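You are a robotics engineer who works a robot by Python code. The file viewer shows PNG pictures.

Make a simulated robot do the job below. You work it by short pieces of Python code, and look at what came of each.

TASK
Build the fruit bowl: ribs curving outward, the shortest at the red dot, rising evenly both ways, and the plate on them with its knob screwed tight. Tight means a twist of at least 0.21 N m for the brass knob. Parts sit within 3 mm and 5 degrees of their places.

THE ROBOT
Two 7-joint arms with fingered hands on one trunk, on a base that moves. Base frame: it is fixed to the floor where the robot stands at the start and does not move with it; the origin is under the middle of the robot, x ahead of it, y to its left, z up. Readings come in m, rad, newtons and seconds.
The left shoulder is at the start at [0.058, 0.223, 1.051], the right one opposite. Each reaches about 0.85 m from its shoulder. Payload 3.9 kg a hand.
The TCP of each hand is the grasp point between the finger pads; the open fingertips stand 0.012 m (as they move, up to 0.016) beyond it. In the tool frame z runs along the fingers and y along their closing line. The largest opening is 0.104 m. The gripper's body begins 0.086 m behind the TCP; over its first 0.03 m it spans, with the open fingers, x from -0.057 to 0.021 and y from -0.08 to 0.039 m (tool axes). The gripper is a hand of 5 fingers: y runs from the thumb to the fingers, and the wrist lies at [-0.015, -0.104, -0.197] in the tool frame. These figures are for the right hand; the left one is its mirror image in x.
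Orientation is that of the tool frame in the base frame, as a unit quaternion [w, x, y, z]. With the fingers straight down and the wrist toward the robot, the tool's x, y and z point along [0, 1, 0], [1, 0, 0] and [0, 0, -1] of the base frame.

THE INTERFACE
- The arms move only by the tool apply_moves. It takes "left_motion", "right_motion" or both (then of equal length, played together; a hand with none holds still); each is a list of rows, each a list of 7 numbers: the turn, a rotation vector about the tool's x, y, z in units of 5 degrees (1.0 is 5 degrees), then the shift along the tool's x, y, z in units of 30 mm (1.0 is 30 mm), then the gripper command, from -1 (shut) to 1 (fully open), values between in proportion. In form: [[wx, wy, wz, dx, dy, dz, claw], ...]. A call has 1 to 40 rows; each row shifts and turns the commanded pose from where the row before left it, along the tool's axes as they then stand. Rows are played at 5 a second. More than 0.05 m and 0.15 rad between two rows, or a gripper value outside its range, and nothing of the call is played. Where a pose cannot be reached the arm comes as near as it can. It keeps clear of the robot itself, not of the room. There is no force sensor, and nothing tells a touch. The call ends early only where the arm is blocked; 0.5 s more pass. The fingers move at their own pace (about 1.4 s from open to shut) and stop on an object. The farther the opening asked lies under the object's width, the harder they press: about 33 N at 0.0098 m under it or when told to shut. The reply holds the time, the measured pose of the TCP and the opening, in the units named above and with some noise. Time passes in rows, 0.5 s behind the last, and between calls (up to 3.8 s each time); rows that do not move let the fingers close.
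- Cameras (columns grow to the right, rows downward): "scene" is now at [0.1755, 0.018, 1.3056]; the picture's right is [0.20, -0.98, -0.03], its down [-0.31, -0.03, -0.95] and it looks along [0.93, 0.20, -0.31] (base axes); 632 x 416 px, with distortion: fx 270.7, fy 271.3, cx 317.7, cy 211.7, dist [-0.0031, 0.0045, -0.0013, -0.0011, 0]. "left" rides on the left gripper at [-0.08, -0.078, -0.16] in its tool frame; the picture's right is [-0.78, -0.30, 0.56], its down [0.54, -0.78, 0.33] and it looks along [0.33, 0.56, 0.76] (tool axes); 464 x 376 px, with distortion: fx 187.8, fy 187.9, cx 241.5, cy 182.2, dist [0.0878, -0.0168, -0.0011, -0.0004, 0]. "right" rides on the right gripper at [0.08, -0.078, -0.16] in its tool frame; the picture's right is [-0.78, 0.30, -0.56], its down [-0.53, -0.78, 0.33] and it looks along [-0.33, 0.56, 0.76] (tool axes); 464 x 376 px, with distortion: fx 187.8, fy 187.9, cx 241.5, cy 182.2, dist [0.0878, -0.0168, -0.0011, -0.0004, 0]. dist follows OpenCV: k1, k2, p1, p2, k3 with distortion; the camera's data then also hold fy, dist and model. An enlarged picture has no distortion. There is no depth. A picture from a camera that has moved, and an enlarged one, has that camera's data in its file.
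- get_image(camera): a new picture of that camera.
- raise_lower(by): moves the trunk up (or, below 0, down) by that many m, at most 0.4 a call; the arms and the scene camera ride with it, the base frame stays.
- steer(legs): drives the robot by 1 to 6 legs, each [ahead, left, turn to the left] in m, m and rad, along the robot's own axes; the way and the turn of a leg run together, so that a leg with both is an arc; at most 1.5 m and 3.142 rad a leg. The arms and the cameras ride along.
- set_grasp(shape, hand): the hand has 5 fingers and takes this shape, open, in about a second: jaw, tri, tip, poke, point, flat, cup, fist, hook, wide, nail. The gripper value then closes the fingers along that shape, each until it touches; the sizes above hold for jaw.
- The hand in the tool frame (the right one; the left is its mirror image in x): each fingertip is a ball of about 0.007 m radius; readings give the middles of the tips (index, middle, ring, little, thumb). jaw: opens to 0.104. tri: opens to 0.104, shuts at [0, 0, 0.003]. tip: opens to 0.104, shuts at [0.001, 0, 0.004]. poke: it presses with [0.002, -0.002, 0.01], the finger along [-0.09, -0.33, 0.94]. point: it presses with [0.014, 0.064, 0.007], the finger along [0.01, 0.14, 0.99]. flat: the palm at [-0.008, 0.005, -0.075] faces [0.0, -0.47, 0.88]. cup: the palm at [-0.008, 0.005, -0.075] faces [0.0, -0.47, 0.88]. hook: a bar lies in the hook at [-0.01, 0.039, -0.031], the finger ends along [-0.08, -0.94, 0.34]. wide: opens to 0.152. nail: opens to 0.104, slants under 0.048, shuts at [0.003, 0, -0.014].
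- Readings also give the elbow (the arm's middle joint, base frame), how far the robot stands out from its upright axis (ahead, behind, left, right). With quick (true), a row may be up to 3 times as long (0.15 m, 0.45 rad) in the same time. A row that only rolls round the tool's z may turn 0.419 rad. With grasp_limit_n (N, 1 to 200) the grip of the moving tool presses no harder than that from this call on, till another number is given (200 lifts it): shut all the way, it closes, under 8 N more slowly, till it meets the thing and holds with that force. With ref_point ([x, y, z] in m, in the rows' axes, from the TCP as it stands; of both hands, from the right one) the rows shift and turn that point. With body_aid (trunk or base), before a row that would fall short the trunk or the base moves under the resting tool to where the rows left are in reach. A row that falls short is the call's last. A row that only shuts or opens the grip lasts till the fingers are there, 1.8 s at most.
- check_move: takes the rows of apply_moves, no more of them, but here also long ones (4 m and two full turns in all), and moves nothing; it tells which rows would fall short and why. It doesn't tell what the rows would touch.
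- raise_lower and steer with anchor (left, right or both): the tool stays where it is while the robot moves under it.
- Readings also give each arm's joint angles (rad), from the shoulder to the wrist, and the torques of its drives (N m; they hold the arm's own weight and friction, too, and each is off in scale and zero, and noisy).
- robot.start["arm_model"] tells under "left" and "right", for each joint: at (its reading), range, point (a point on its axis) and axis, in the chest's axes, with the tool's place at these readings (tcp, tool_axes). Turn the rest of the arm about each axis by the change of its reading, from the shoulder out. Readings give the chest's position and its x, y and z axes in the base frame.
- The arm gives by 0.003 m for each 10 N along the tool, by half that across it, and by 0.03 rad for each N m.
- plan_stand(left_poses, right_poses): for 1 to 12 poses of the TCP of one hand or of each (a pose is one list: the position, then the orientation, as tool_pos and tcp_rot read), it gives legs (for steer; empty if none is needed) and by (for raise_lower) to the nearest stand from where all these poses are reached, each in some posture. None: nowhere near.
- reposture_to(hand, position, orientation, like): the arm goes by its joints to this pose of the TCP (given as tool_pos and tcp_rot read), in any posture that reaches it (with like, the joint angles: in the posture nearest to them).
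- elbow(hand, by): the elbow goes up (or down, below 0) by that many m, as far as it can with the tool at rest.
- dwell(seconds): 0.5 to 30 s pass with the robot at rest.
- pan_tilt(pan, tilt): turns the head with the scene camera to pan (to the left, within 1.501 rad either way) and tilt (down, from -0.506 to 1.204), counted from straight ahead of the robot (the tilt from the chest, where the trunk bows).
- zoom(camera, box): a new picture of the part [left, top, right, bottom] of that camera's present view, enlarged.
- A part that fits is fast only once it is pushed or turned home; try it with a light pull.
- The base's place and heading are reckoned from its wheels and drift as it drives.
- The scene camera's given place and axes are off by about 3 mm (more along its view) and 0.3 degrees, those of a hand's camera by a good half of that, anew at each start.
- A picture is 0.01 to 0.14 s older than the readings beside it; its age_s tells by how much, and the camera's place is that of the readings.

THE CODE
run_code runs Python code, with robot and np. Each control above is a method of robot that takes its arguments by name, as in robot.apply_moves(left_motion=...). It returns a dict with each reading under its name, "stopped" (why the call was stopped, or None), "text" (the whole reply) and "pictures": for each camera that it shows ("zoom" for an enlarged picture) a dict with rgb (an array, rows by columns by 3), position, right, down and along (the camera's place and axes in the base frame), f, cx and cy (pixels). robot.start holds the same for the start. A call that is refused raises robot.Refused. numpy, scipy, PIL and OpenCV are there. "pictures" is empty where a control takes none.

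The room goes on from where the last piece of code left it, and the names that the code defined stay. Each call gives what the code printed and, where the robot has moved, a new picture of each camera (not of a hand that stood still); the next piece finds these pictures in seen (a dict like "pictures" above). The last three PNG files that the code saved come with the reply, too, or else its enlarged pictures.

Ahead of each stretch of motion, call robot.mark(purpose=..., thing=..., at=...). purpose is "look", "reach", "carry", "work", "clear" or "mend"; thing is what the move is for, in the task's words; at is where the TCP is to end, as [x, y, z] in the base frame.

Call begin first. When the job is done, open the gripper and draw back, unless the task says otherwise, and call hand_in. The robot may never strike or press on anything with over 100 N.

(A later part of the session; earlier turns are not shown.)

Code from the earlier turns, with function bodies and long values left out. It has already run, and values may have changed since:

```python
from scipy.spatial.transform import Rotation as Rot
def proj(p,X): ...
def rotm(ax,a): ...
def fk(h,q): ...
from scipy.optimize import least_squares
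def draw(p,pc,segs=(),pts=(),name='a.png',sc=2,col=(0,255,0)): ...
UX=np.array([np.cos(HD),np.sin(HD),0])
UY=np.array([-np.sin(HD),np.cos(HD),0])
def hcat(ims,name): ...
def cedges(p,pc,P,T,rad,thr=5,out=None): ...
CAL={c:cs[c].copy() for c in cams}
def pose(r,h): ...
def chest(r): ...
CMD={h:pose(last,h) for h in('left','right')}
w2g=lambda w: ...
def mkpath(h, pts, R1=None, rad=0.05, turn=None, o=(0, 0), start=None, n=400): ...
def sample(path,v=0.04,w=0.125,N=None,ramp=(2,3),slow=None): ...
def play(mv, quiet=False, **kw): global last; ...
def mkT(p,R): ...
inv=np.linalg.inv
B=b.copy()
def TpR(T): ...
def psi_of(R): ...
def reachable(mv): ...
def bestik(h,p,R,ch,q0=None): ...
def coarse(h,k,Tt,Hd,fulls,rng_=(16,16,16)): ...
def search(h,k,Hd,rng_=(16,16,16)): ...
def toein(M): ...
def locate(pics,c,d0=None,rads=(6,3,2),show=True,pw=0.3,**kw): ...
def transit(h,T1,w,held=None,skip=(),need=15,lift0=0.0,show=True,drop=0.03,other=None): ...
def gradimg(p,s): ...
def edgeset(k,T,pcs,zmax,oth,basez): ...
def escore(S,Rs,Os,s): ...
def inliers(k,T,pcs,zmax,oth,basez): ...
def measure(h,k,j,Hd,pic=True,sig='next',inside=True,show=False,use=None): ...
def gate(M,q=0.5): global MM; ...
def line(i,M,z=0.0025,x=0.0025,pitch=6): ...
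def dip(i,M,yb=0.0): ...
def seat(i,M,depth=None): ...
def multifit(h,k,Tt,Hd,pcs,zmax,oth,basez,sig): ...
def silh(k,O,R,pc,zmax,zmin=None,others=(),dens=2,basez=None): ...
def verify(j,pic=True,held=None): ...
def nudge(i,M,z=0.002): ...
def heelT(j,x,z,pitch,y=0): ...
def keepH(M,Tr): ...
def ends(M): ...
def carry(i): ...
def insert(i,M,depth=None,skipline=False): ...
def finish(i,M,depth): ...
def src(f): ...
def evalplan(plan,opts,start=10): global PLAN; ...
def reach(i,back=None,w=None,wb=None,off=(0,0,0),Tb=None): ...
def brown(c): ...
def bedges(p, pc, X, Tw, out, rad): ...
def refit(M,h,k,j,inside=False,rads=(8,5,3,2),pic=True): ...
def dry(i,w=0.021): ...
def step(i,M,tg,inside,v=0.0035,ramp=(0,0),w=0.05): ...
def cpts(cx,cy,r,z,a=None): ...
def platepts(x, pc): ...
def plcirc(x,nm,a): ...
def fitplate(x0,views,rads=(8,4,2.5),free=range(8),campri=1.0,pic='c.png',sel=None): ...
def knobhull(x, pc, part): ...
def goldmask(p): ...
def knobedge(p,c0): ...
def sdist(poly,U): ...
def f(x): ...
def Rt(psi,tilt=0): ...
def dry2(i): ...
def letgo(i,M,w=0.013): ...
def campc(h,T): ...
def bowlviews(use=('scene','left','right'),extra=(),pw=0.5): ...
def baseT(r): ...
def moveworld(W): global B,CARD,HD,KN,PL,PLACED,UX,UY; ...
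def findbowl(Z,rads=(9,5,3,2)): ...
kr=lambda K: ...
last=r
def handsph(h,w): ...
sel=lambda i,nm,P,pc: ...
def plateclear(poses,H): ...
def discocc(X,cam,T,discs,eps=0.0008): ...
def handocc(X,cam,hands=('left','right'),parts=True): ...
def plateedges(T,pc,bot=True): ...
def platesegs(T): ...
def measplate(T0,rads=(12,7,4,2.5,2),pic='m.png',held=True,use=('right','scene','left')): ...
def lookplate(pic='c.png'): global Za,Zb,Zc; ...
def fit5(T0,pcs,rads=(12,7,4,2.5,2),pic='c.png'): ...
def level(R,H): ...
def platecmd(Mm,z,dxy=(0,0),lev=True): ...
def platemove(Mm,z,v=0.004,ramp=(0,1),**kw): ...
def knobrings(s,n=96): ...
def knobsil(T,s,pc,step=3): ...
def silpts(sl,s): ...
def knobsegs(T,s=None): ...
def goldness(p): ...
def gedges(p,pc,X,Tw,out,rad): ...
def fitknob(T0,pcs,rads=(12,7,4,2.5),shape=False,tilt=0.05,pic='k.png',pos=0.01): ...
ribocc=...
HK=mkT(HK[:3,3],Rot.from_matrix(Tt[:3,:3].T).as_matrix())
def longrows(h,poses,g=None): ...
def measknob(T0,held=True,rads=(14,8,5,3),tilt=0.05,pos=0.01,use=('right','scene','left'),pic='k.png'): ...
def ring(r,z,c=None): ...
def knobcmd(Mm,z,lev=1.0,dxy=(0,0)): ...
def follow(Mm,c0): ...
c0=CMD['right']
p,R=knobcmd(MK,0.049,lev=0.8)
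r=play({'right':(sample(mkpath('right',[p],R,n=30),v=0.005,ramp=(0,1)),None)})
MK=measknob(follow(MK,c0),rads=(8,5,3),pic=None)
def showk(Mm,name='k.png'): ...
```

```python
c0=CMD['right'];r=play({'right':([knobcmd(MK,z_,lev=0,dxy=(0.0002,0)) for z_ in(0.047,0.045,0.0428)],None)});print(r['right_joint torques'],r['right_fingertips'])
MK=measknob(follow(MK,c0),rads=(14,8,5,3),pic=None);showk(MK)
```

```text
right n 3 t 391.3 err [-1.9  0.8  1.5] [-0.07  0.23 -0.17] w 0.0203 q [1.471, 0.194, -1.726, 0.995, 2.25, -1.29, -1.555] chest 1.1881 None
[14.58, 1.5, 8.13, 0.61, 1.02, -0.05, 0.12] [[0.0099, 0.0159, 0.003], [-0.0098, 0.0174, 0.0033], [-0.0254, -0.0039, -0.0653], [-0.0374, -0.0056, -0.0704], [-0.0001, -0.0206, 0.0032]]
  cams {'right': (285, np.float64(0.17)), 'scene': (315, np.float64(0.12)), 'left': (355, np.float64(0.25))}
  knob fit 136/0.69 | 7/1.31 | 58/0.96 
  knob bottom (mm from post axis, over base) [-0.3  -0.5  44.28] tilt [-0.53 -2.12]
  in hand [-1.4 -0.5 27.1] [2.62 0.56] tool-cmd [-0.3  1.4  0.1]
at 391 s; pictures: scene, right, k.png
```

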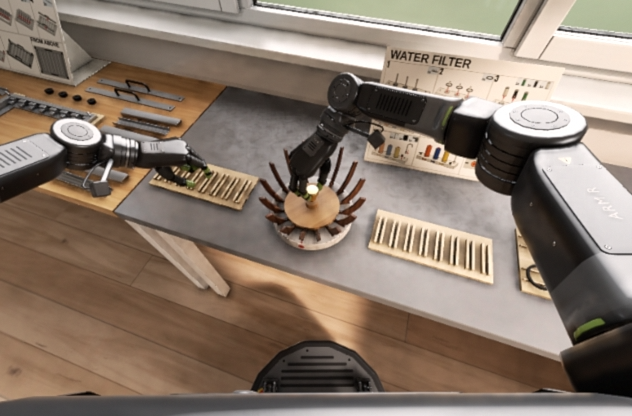

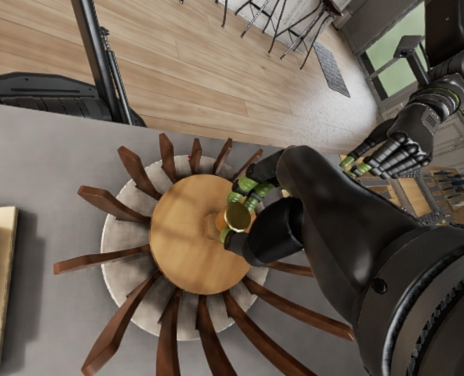

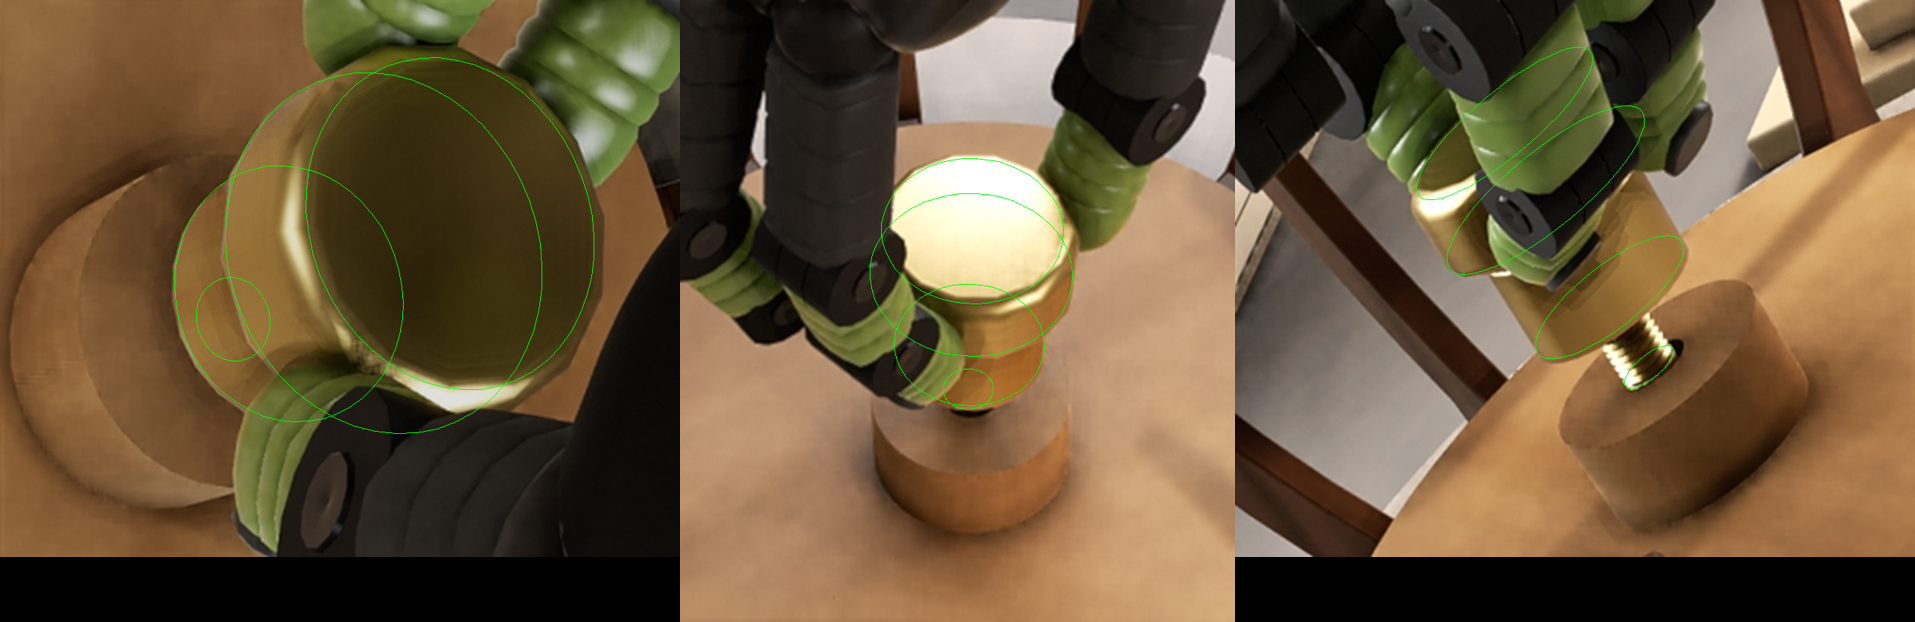

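```python
def knobz(Mm,pic=None):
    # height of the knob over the hub's top, both taken from the left camera's close view
    p,pc=Mm['pcs'][-1];c=pc['position'];az=np.arctan2(c[1]-B[1],c[0]-B[0]);out=[]
    a=az+np.radians(np.arange(-65,66,3.));z0=Mm['T'][2,3];cx,cy=B[:2]
    for rad in(8,4,2.5):
        P,Tn=cpts(cx,cy,0.0119,z0,a);uv,n,ok=cedges(p,pc,P,Tn,rad,thr=2);ok&=~ribocc(P,c)
        f=lambda x:np.r_[((proj(pc,cpts(cx,cy,0.0119,x[0],a)[0])-uv)*n).sum(1)[ok]];z0=least_squares(f,[z0],loss='cauchy',f_scale=0.7,x_scale=1e-3).x[0]
    a2=az+np.radians(np.arange(-75,76,3.));zh=B[2]+0.0317;ch_=B[:2]-0.0005*UX-0.0004*UY
    for rad in(6,3,2):
        P,Tn=cpts(*ch_,0.016,zh,a2);uv2,n2,ok2=cedges(p,pc,P,Tn,rad,thr=1.5);ok2&=~ribocc(P,c)
        f=lambda x:((proj(pc,cpts(*ch_,0.016,x[0],a2)[0])-uv2)*n2).sum(1)[ok2];zh=least_squares(f,[zh],loss='cauchy',f_scale=0.7,x_scale=1e-3).x[0]
    print('  left view: knob bottom %.2f hub top %.2f gap %.2f mm'%((z0-B[2])*1e3,(zh-B[2])*1e3,(z0-zh)*1e3),ok.sum(),ok2.sum())
    if pic: draw(p,pc,[cpts(cx,cy,0.0119,z0,a)[0],cpts(*ch_,0.016,zh,a2)[0]],name=pic,sc=2)
    return z0-zh
knobz(MK)
c0=CMD['right'];r=play({'right':([(c0[0]-[0,0,z_],c0[1]) for z_ in(0.0013,0.0025)],None)});print(r['right_joint torques'],r['right_fingertips'])
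MK=measknob(follow(MK,c0),rads=(14,8,5,3),pic=None);showk(MK);knobz(MK,'z.png')
```

```text
Traceback (most recent call last):
  File "code170", line 15, in <module>
    knobz(MK)
    ~~~~~^^^^
  File "code170", line 8, in knobz
    a2=az+np.radians(np.arange(-75,76,3.));zh=B[2]+0.0317;ch_=B[:2]-0.0005*UX-0.0004*UY
                                                              ~~~~~^~~~~~~~~~
ValueError: operands could not be broadcast together with shapes (2,) (3,)
at 391 s; pictures: none, as the robot has not moved
```

```python
def knobz(Mm,pic=None):
    # height of the knob over the hub's top, both taken from the left camera's close view
    p,pc=Mm['pcs'][-1];c=pc['position'];az=np.arctan2(c[1]-B[1],c[0]-B[0])
    a=az+np.radians(np.arange(-65,66,3.));z0=Mm['T'][2,3];cx,cy=B[:2]
    for rad in(8,4,2.5):
        P,Tn=cpts(cx,cy,0.0119,z0,a);uv,n,ok=cedges(p,pc,P,Tn,rad,thr=2);ok&=~ribocc(P,c)
        f=lambda x:((proj(pc,cpts(cx,cy,0.0119,x[0],a)[0])-uv)*n).sum(1)[ok];z0=least_squares(f,[z0],loss='cauchy',f_scale=0.7,x_scale=1e-3).x[0]
    a2=az+np.radians(np.arange(-75,76,3.));zh=B[2]+0.0317;ch_=B[:2]-0.0005*UX[:2]-0.0004*UY[:2]
    for rad in(6,3,2):
        P,Tn=cpts(*ch_,0.016,zh,a2);uv2,n2,ok2=cedges(p,pc,P,Tn,rad,thr=1.5);ok2&=~ribocc(P,c)
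        f=lambda x:((proj(pc,cpts(*ch_,0.016,x[0],a2)[0])-uv2)*n2).sum(1)[ok2];zh=least_squares(f,[zh],loss='cauchy',f_scale=0.7,x_scale=1e-3).x[0]
    print('  left view: knob bottom %.2f hub top %.2f gap %.2f mm'%((z0-B[2])*1e3,(zh-B[2])*1e3,(z0-zh)*1e3),ok.sum(),ok2.sum())
    if pic: draw(p,pc,[cpts(cx,cy,0.0119,z0,a)[0],cpts(*ch_,0.016,zh,a2)[0]],name=pic,sc=2)
    return z0-zh
knobz(MK)
c0=CMD['right'];r=play({'right':([(c0[0]-[0,0,z_],c0[1]) for z_ in(0.0013,0.0025)],None)});print(r['right_joint torques'],r['right_fingertips'])
MK=measknob(follow(MK,c0),rads=(14,8,5,3),pic=None);showk(MK);knobz(MK,'z.png')
```

```text
left view: knob bottom 43.91 hub top 31.68 gap 12.24 mm 44 50
right n 2 t 392.1 err [-1.6  1.3  0.2] [-0.17  0.19 -0.17] w 0.0203 q [1.464, 0.19, -1.724, 0.988, 2.246, -1.29, -1.56] chest 1.1881 None
[14.61, 1.85, 7.72, 0.81, 1.05, -0.06, 0.14] [[0.0099, 0.0159, 0.003], [-0.0098, 0.0174, 0.0033], [-0.0254, -0.0039, -0.0653], [-0.0374, -0.0056, -0.0704], [-0.0001, -0.0206, 0.0032]]
  cams {'right': (281, np.float64(0.17)), 'scene': (316, np.float64(0.12)), 'left': (355, np.float64(0.23))}
  knob fit 124/0.71 | 9/0.51 | 74/1.50 
  knob bottom (mm from post axis, over base) [-0.28 -0.3  40.78] tilt [ 0.   -1.37]
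  in hand [-1.3 -0.3 27.6] [1.72 0.58] tool-cmd [ 0.   1.4 -0.4]
  left view: knob bottom 40.48 hub top 31.71 gap 8.77 mm 43 49
at 392 s; pictures: scene, right, k.png, z.png
```

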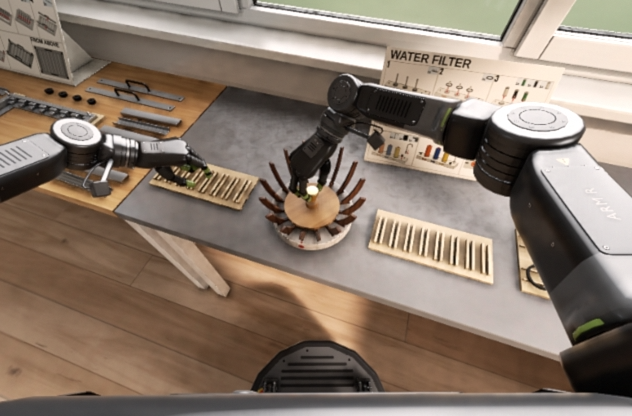

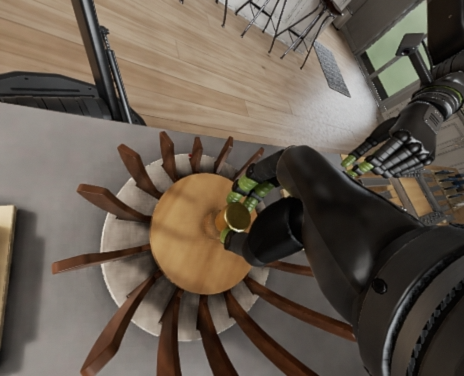

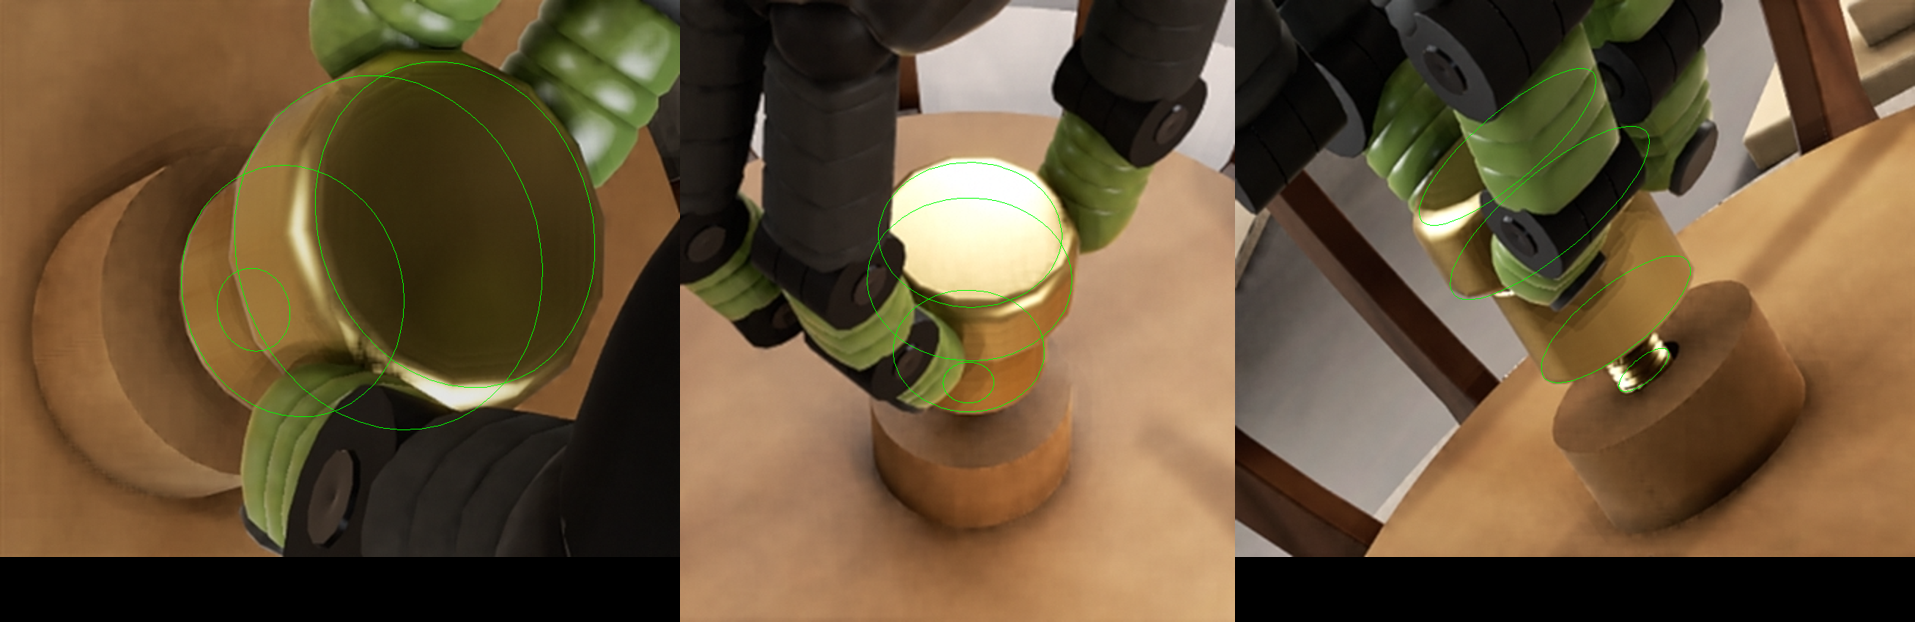

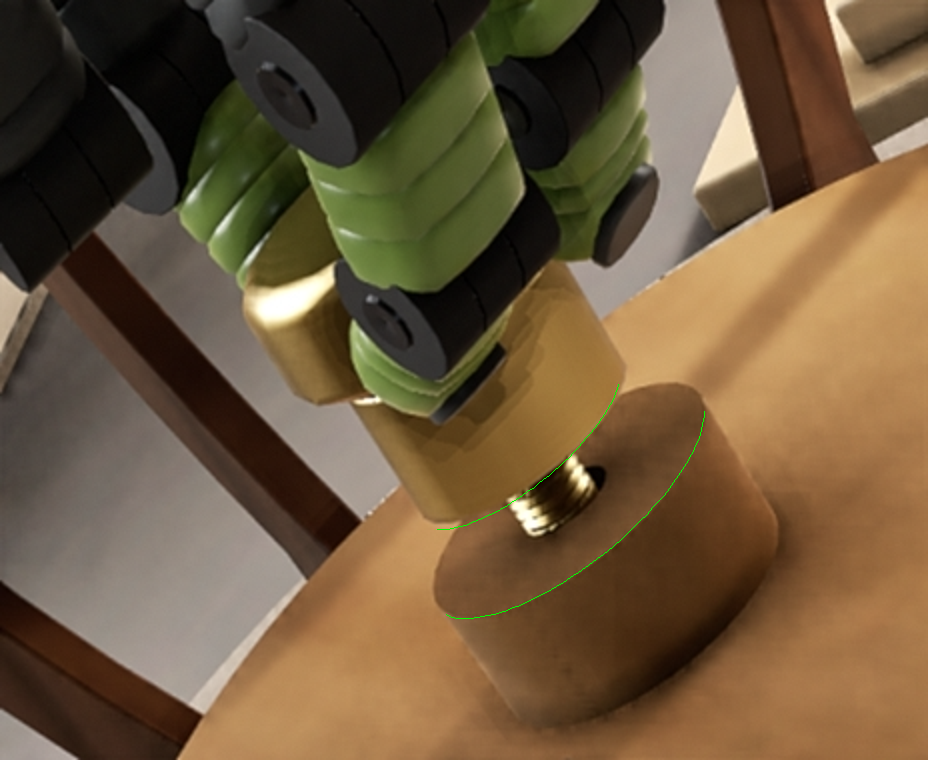

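```python
c0=CMD['right'];r=play({'right':([(c0[0]-[0,0,z_],c0[1]) for z_ in(0.0018,0.0033,0.0045)],None)});print(r['right_joint torques'],r['right_fingertips'])
MK=measknob(follow(MK,c0),rads=(14,8,5,3),pic=None);showk(MK);knobz(MK,'z.png')
```

```text
right n 3 t 393.0 err [-0.7  1.5  1. ] [-0.17  0.19 -0.13] w 0.0198 q [1.457, 0.185, -1.724, 0.977, 2.241, -1.288, -1.566] chest 1.1881 None
[13.2, 2.24, 6.52, 0.89, 0.54, -0.37, 0.11] [[0.0099, 0.0159, 0.003], [-0.0078, 0.0181, 0.0034], [-0.0254, -0.0039, -0.0653], [-0.0374, -0.0056, -0.0704], [-0.0005, -0.0205, 0.0028]]
  cams {'right': (279, np.float64(0.17)), 'scene': (315, np.float64(0.12)), 'left': (348, np.float64(0.22))}
  knob fit 128/0.49 | 4/0.25 | 46/1.80 
  knob bottom (mm from post axis, over base) [ 0.46  0.07 37.24] tilt [-0.5   0.54]
  in hand [-0.6 -0.8 27.4] [0.38 2.01] tool-cmd [1.  2.4 0.4]
  left view: knob bottom 36.54 hub top 31.69 gap 4.85 mm 44 46
at 393 s; pictures: scene, right, k.png, z.png
```

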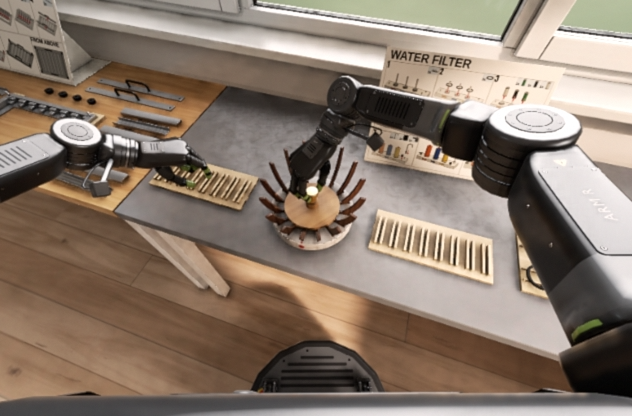

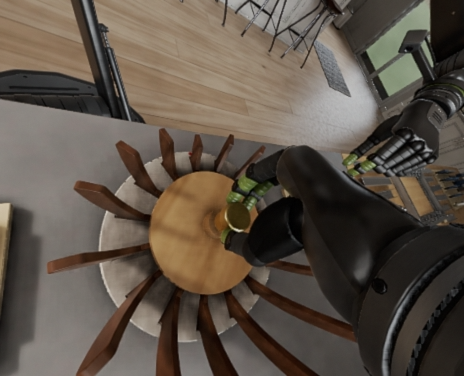

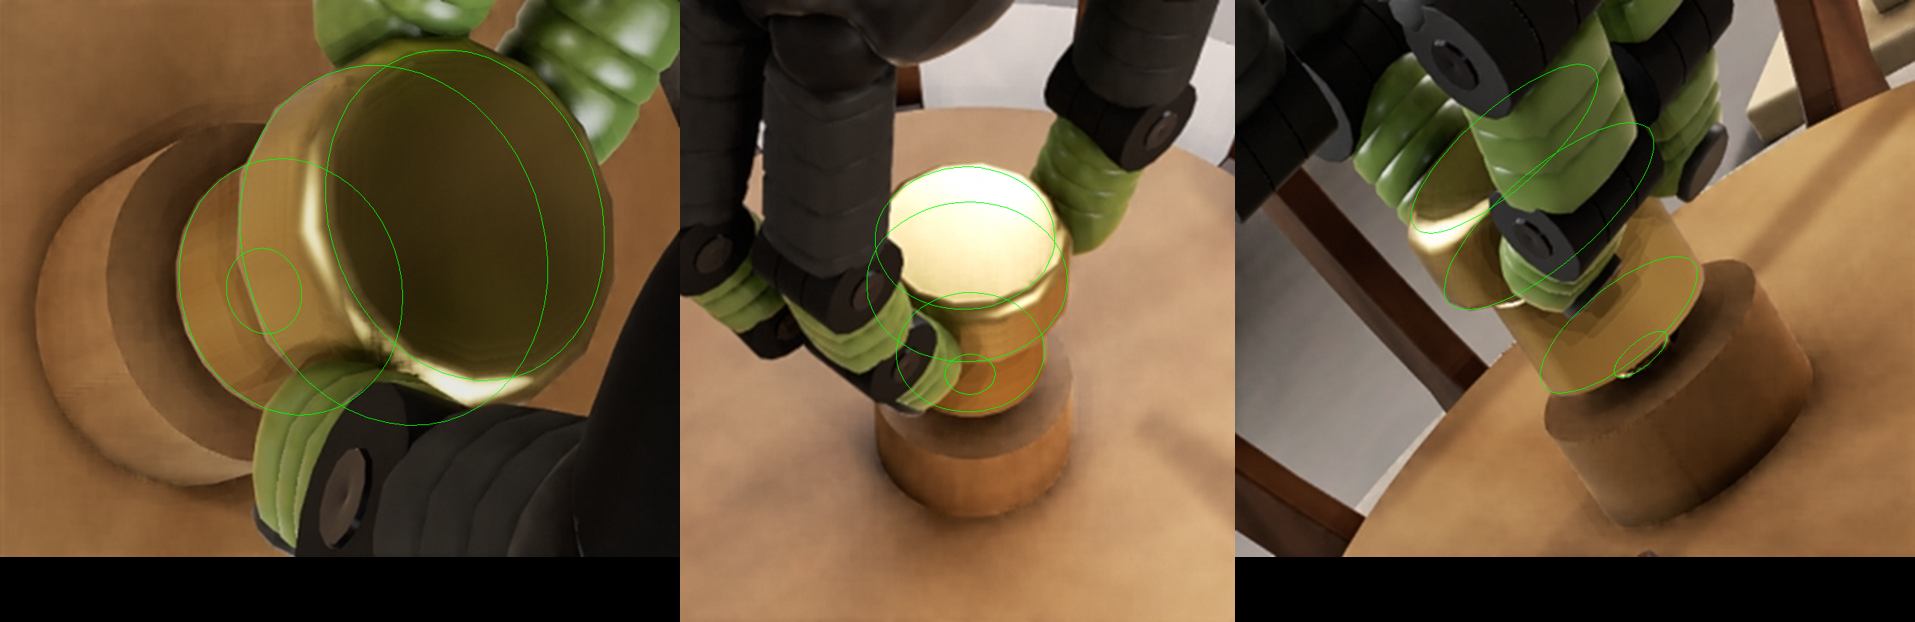

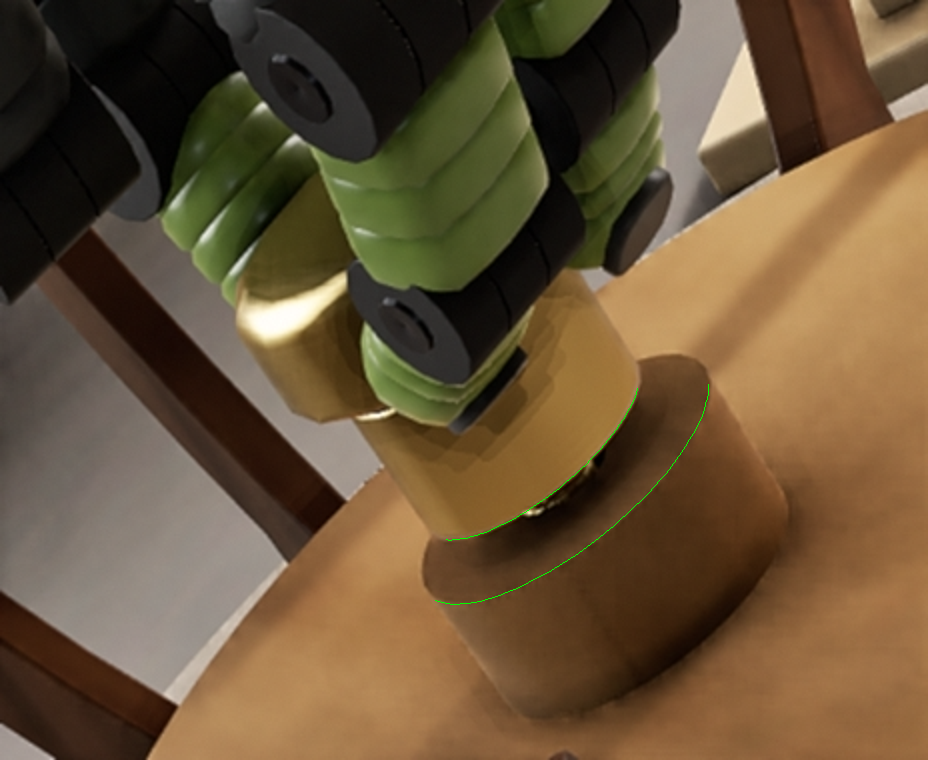

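```python
def jac(r,h='right'):
    ch=chest(r);t_,Q,P,A=fk(h,np.array(r[h+'_joint angles']));P=ch[0]+P@ch[1].T;A=A@ch[1].T;t_=ch[0]+ch[1]@t_;return np.vstack([np.cross(A,t_-P).T,A.T])
J=jac(last);print(np.linalg.lstsq(J.T,np.array([13.2,2.24,6.52,0.89,0.54,-0.37,0.11])-[14.61,1.85,7.72,0.81,1.05,-0.06,0.14],rcond=None)[0].round(2),'axis z',J[5].round(2))
PIV=np.array([-0.00045,-0.0002,0.0035]);print('pivot cmd - post',((CMD['right'][0]+CMD['right'][1]@PIV-B[:3])*1000).round(1))
OFF=np.array([-0.0002,-0.0014])
def turnposes(deg,dz,w=0.135,ramp=(2,2),blend=True,start=None):
    p0,R0=CMD['right'] if start is None else start;c0=p0+R0@PIV;c1=np.r_[B[:2]+OFF,c0[2]+dz] if blend else c0+[0,0,dz];a=np.radians(deg)
    def prof(N): i=np.arange(N);return np.minimum(1,np.minimum((i+1)/(ramp[0]+1),(N-i)/(ramp[1]+1)))
    N=1
    while prof(N).sum()*w<abs(a):N+=1
    u=np.cumsum(prof(N))/prof(N).sum();out=[]
    for f in u:
        R=rotm([0,0,1],a*f)@R0;c=c0+(c1-c0)*np.array([min(1,3*f),min(1,3*f),f]);out.append((c-R@PIV,R))
    return out
mv={'right':(turnposes(-120,-0.0012),None)};reachable(mv)
robot.mark(purpose="work",thing="knob",at=[float(v) for v in mv['right'][0][-1][0]]);r=play(mv);print(r['right_joint torques'],r['right_fingertips'],psi_of(CMD['right'][1]))
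MK=measknob(mkT(np.r_[B[:2],B[2]+0.0355],np.eye(3)),rads=(14,8,5,3),pic=None,use=('right','left'));showk(MK);knobz(MK,'z.png')
```

```text
[-1.12 -1.25 -2.53 -0.07 -0.15  0.04] axis z [ 0.   -0.99 -0.14  0.97 -0.23 -0.62 -0.79]
pivot cmd - post [-0.5 -2.4 60.8]
right n 18 t 397.0 err [-1.4  0.1  2.3] [-0.43  0.1  -0.27] w 0.0194 q [1.663, 0.246, -2.019, 1.765, 0.81, -1.133, 1.738] chest 1.1894 None
[11.58, 0.55, 8.9, 0.57, -0.59, 0.57, 0.2] [[0.0096, 0.0168, 0.0044], [-0.0089, 0.0171, 0.0034], [-0.0254, -0.0039, -0.0653], [-0.0374, -0.0056, -0.0704], [0.0021, -0.0214, 0.0035]] 24.995592153417487
  cams {'right': (313, np.float64(0.12)), 'left': (338, np.float64(0.21))}
  knob fit 117/0.43 | 74/0.74 
  knob bottom (mm from post axis, over base) [-1.000e-02 -4.500e-01  3.716e+01] tilt [1.04 0.07]
  in hand [ 0.2 -0.5 28.2] [-0.41  1.91] tool-cmd [0.  0.4 2.2]
  left view: knob bottom 36.08 hub top 31.69 gap 4.39 mm 44 47
at 397 s; pictures: scene, right, k.png, z.png
```

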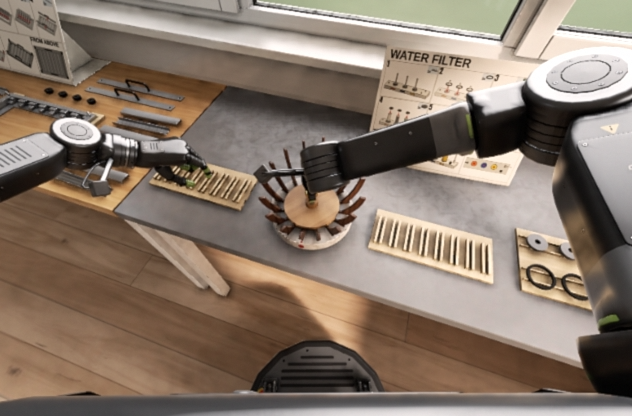

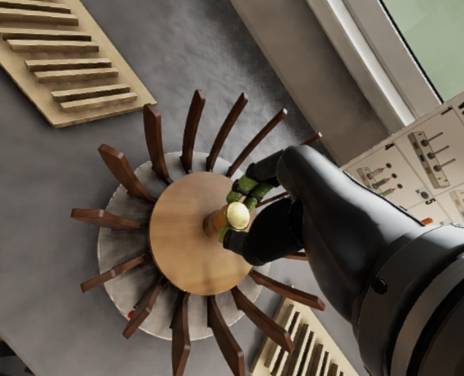

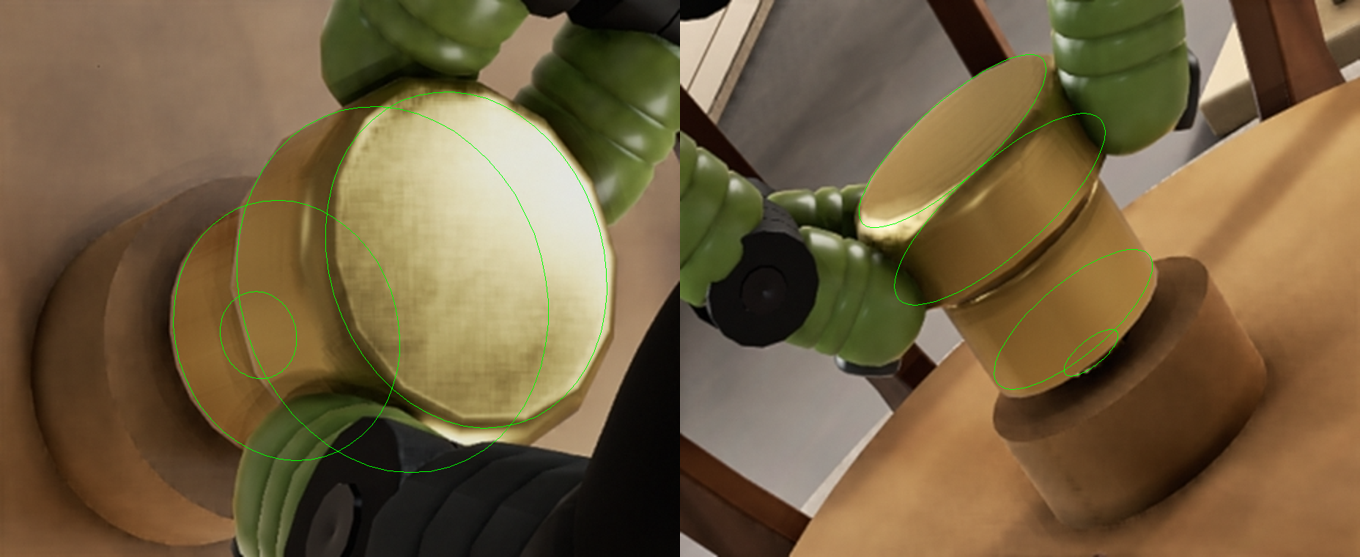

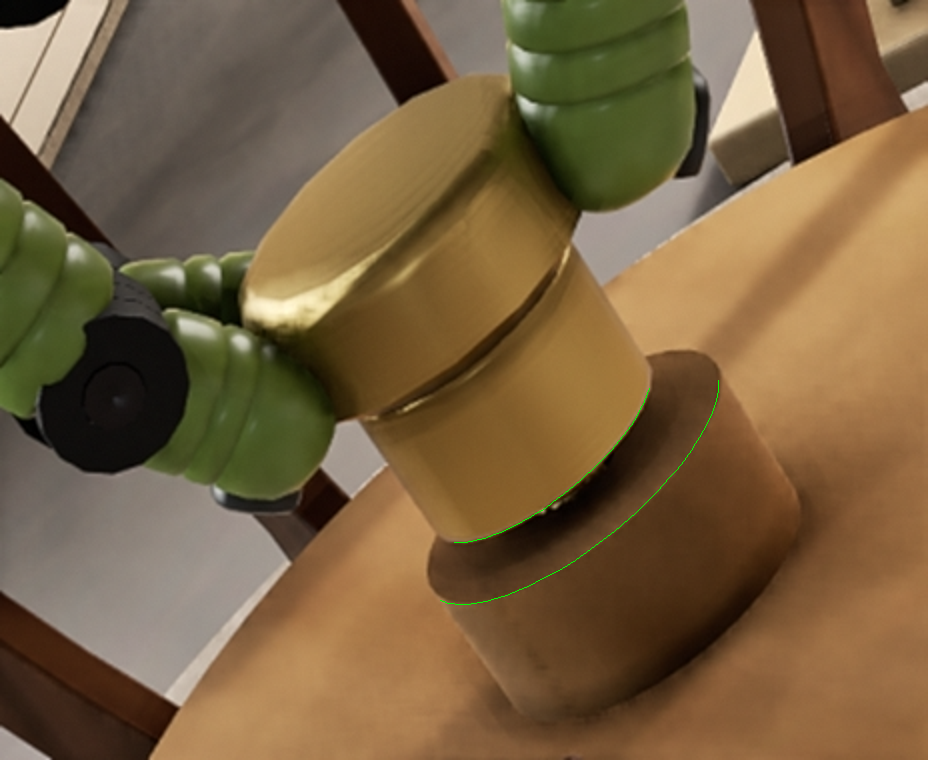

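```python
OFF=np.array([-0.0002,-0.0010])
mv={'right':(turnposes(-120,0.0),None)};reachable(mv)
robot.mark(purpose="work",thing="knob",at=[float(v) for v in mv['right'][0][-1][0]]);r=play(mv);print(r['right_joint torques'],r['right_fingertips'],psi_of(CMD['right'][1]))
MK=measknob(mkT(np.r_[B[:2],B[2]+0.0357],np.eye(3)),rads=(14,8,5,3),pic=None,use=('right','scene','left'));showk(MK);MK['T']=mkT(np.r_[B[:2],B[2]+0.0357],np.eye(3));knobz(MK,'z.png')
print([l for l in r['text'].split('\n') if 'allow' in l])
```

```text
right n 18 t 401.1 err [-2.6  0.3  2.6] [-0.27  0.35 -0.02] w 0.02 q [1.419, -0.297, -1.716, 0.625, 1.391, -2.03, 2.909] chest 1.188 None
[12.77, -1.23, 4.64, 0.8, 0.29, 0.06, 0.0] [[0.0096, 0.0168, 0.0044], [-0.0095, 0.0168, 0.0028], [-0.0254, -0.0039, -0.0653], [-0.0374, -0.0056, -0.0704], [0.0013, -0.0207, 0.0029]] -95.00440784658251
  cams {'right': (330, np.float64(0.16)), 'scene': (249, np.float64(0.12)), 'left': (329, np.float64(0.21))}
  knob fit 107/0.48 | 1/0.22 | 57/0.77 
  knob bottom (mm from post axis, over base) [-0.16  0.18 36.31] tilt [-0.17 -0.42]
  in hand [ 0.4 -0.4 28. ] [0.02 1.95] tool-cmd [-0.6  2.   1.2]
  left view: knob bottom 35.66 hub top 31.65 gap 4.01 mm 44 43
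["right joints allow a turn about the tool's z of: [0.175, -2.967]"]
at 401 s; pictures: scene, right, k.png, z.png
```

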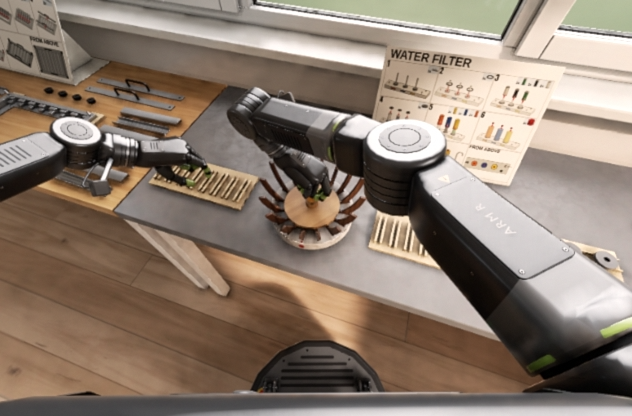

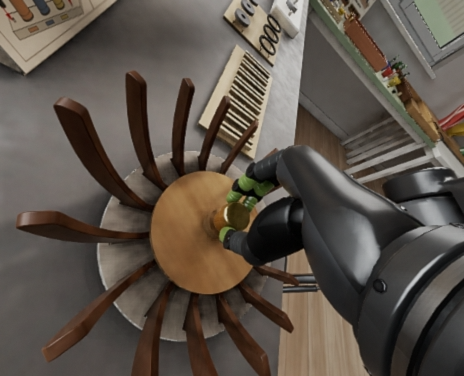

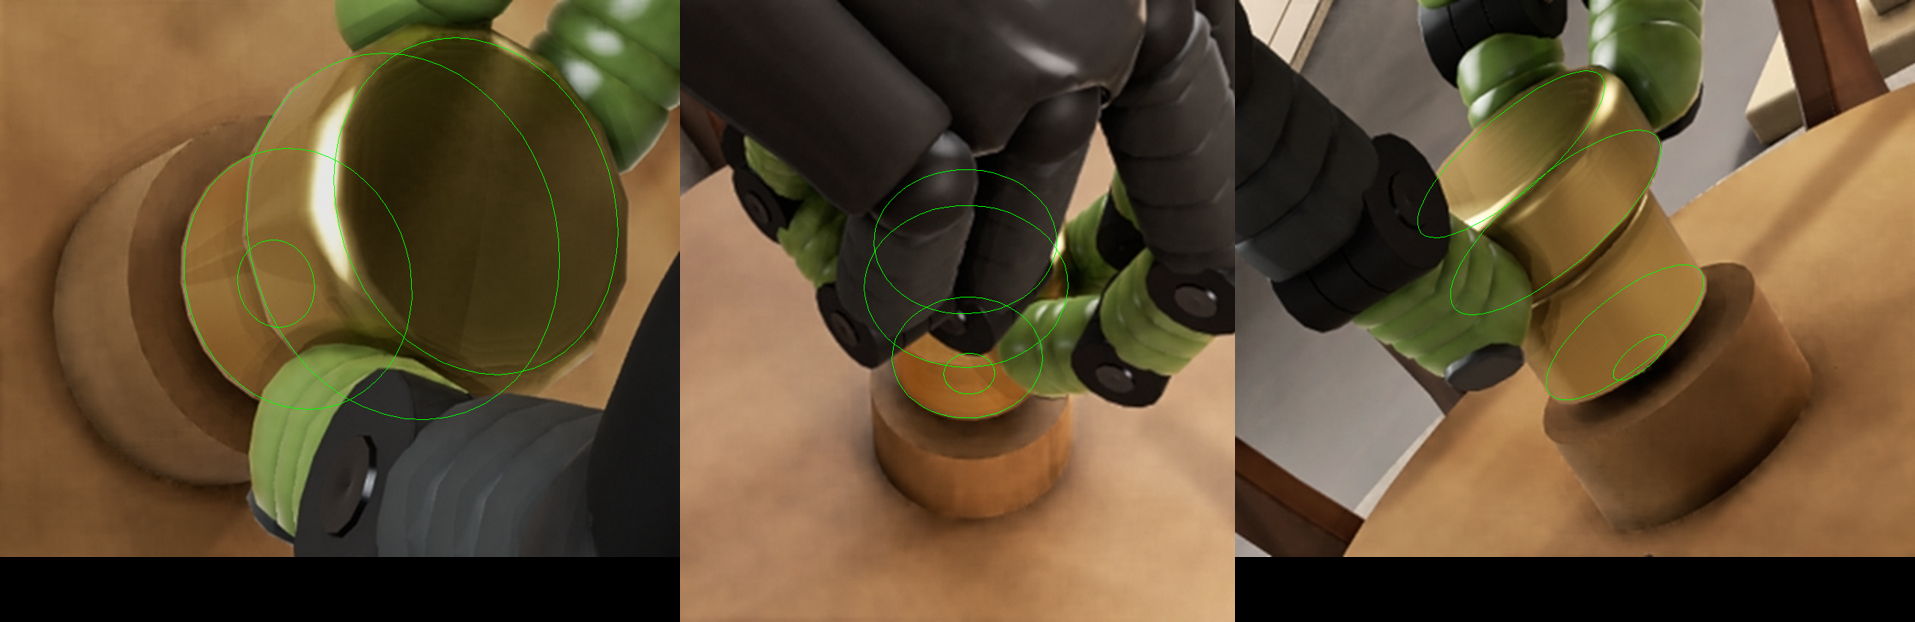

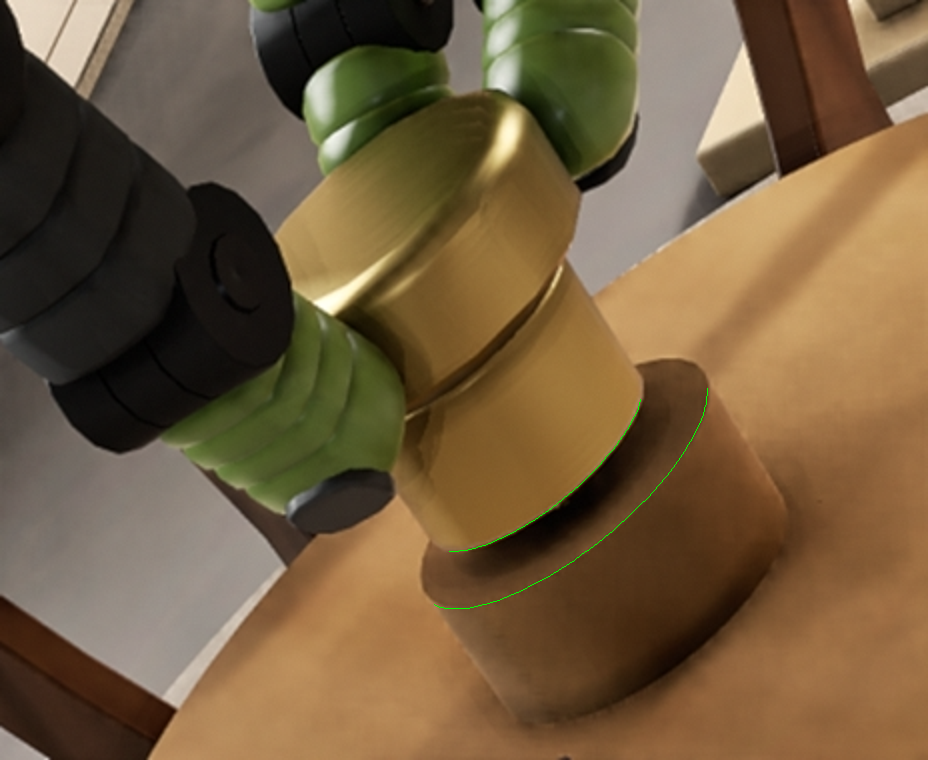

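```python
PIV=np.array([-0.0002,-0.0004,0.0035]);LOG=[]
def backposes(psi1,gap,w=0.146,ramp=(1,2)):
    p0,R0=CMD['right'];c0=p0+R0@PIV;a=np.radians(psi1-psi_of(R0));R1=Rt(psi1);tl=Rot.from_matrix((rotm([0,0,1],a)@R0).T@R1).as_rotvec()
    c1=np.r_[B[:2]+OFF,B[2]+0.0317+gap+0.0272-0.0005-0.0035]
    def prof(N): i=np.arange(N);return np.minimum(1,np.minimum((i+1)/(ramp[0]+1),(N-i)/(ramp[1]+1)))
    N=1
    while prof(N).sum()*w<abs(a):N+=1
    out=[]
    for f in np.cumsum(prof(N))/prof(N).sum():
        R=rotm([0,0,1],a*f)@R0@Rot.from_rotvec(tl*f).as_matrix();out.append((c0+(c1-c0)*f-R@PIV,R))
    return out
def rec(tag,r): LOG.append(dict(tag=tag,psi=psi_of(CMD['right'][1]),q=r['right_joint angles'],tau=r['right_joint torques'],tips=np.array(r['right_fingertips'])[[0,1,4]],r=r));print('  ',tag,'psi %.0f'%LOG[-1]['psi'],r['right_joint torques'],(LOG[-1]['tips']*1000).round(1).tolist())
def regrip(psi1,gap,force=20):
    ps=backposes(psi1,gap);c=CMD['right'];mv={'right':([c]+ps+[ps[-1]],[w2g(0.045)]*(len(ps)+1)+[-1])};reachable(mv)
    robot.mark(purpose="work",thing="knob",at=[float(v) for v in ps[-1][0]]);r=play(mv,grasp_limit_n=force);rec('gripped',r);assert 0.017<r['right_width']<0.027
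def stroke(deg,w=0.14):
    mv={'right':(turnposes(-deg,-0.00125*deg/360,w=w),None)};reachable(mv);r=play(mv);rec('turned',r)
def gapnow(g0,pic='z.png'):
    global MK
    T0=mkT(np.r_[B[:2],B[2]+0.0317+g0],np.eye(3));MK=measknob(T0,rads=(8,5,3),pic=None,tilt=0.003);showk(MK);print('  scene fix',np.degrees(MK['G'][1][2][:3]-CAL['scene'][:3]).round(2),((MK['G'][1][2][3:]-CAL['scene'][3:])*1000).round(1));MK['T']=T0;return knobz(MK,pic)
gap=0.00401;regrip(150,gap);gap=gapnow(gap,None)
```

```text
right n 33 t 411.3 err [-2.2  2.7  2.1] [ 0.19  0.45 -0.02] w 0.0217 q [1.414, 0.154, -1.628, 0.932, 2.136, -1.379, -1.616] chest 1.1886 None
   gripped psi 150 [13.51, 2.33, 6.7, 0.56, 0.22, 0.12, 0.01] [[8.9, 16.3, 4.4], [-9.0, 14.3, 3.9], [0.5, -22.8, 3.3]]
  cams {'right': (264, np.float64(0.15)), 'scene': (313, np.float64(0.1)), 'left': (353, np.float64(0.2))}
  knob fit 124/0.45 | 7/1.43 | 65/2.42 
  knob bottom (mm from post axis, over base) [ 0.26  0.12 36.32] tilt [-0.12  0.5 ]
  in hand [ 0.5 -2.3 27. ] [-0.47  0.83] tool-cmd [-0.2  2.7  1. ]
  scene fix [-0.03 -0.03  0.  ] [ 0.2 -0.7 -0.8]
  left view: knob bottom 35.73 hub top 31.74 gap 3.98 mm 44 46
at 411 s; pictures: scene, right, k.png
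```

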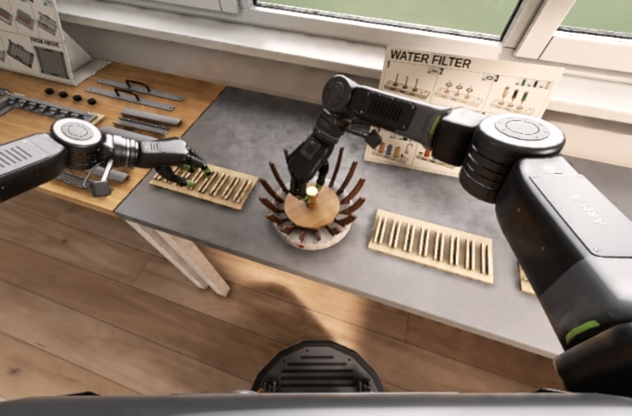

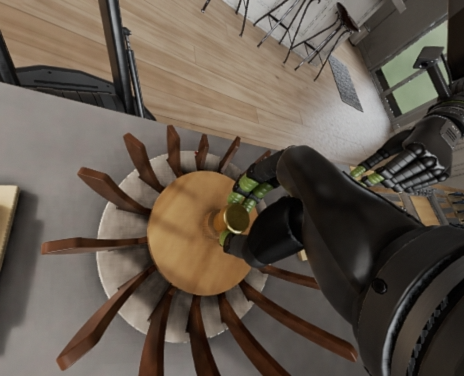

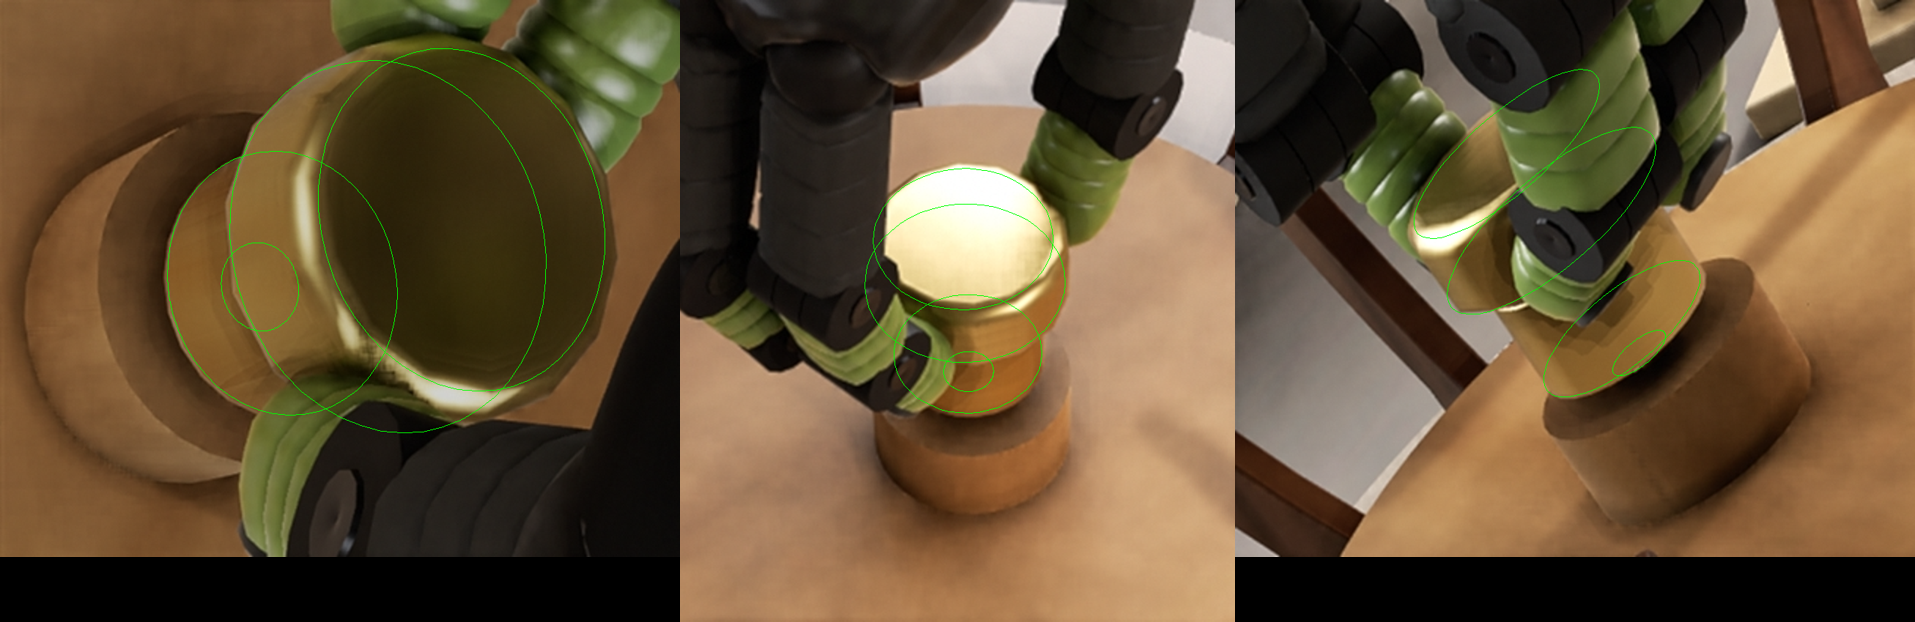

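```python
PIV0=PIV.copy()
def headpiv(): return np.r_[(MK['Hd']@[0,0,0.024,1])[:2]*0.8+PIV0[:2]*0.2,0.0035]
PIV=headpiv();print(PIV);OFF=np.array([0.0,-0.0012]);stroke(240);gap=gapnow(gap-0.00083,None)
```

```text
[ 0.00023788 -0.00163864  0.0035    ]
right n 32 t 418.2 err [-1.9  0.5  1.8] [-0.08  0.24 -0.14] w 0.0196 q [1.398, -0.244, -1.674, 0.733, 1.323, -2.019, 2.882] chest 1.1916 None
   turned psi -90 [13.15, -0.57, 4.92, 0.7, -0.21, 0.46, 0.01] [[8.9, 16.3, 4.4], [-7.8, 14.6, 4.0], [-0.5, -22.4, 4.1]]
  cams {'right': (334, np.float64(0.13)), 'scene': (271, np.float64(0.12)), 'left': (327, np.float64(0.2))}
  knob fit 98/0.49 | 0/0.00 | 48/1.42 
  knob bottom (mm from post axis, over base) [-0.19  0.11 35.61] tilt [ 0.03 -0.08]
  in hand [ 0.8 -2.  27.4] [-0.28  0.26] tool-cmd [-0.6  1.3  1.4]
  scene fix [-0.02 -0.04 -0.01] [ 0.4 -0.6 -0.7]
  left view: knob bottom 34.81 hub top 31.62 gap 3.19 mm 44 44
at 418 s; pictures: scene, right, k.png
```

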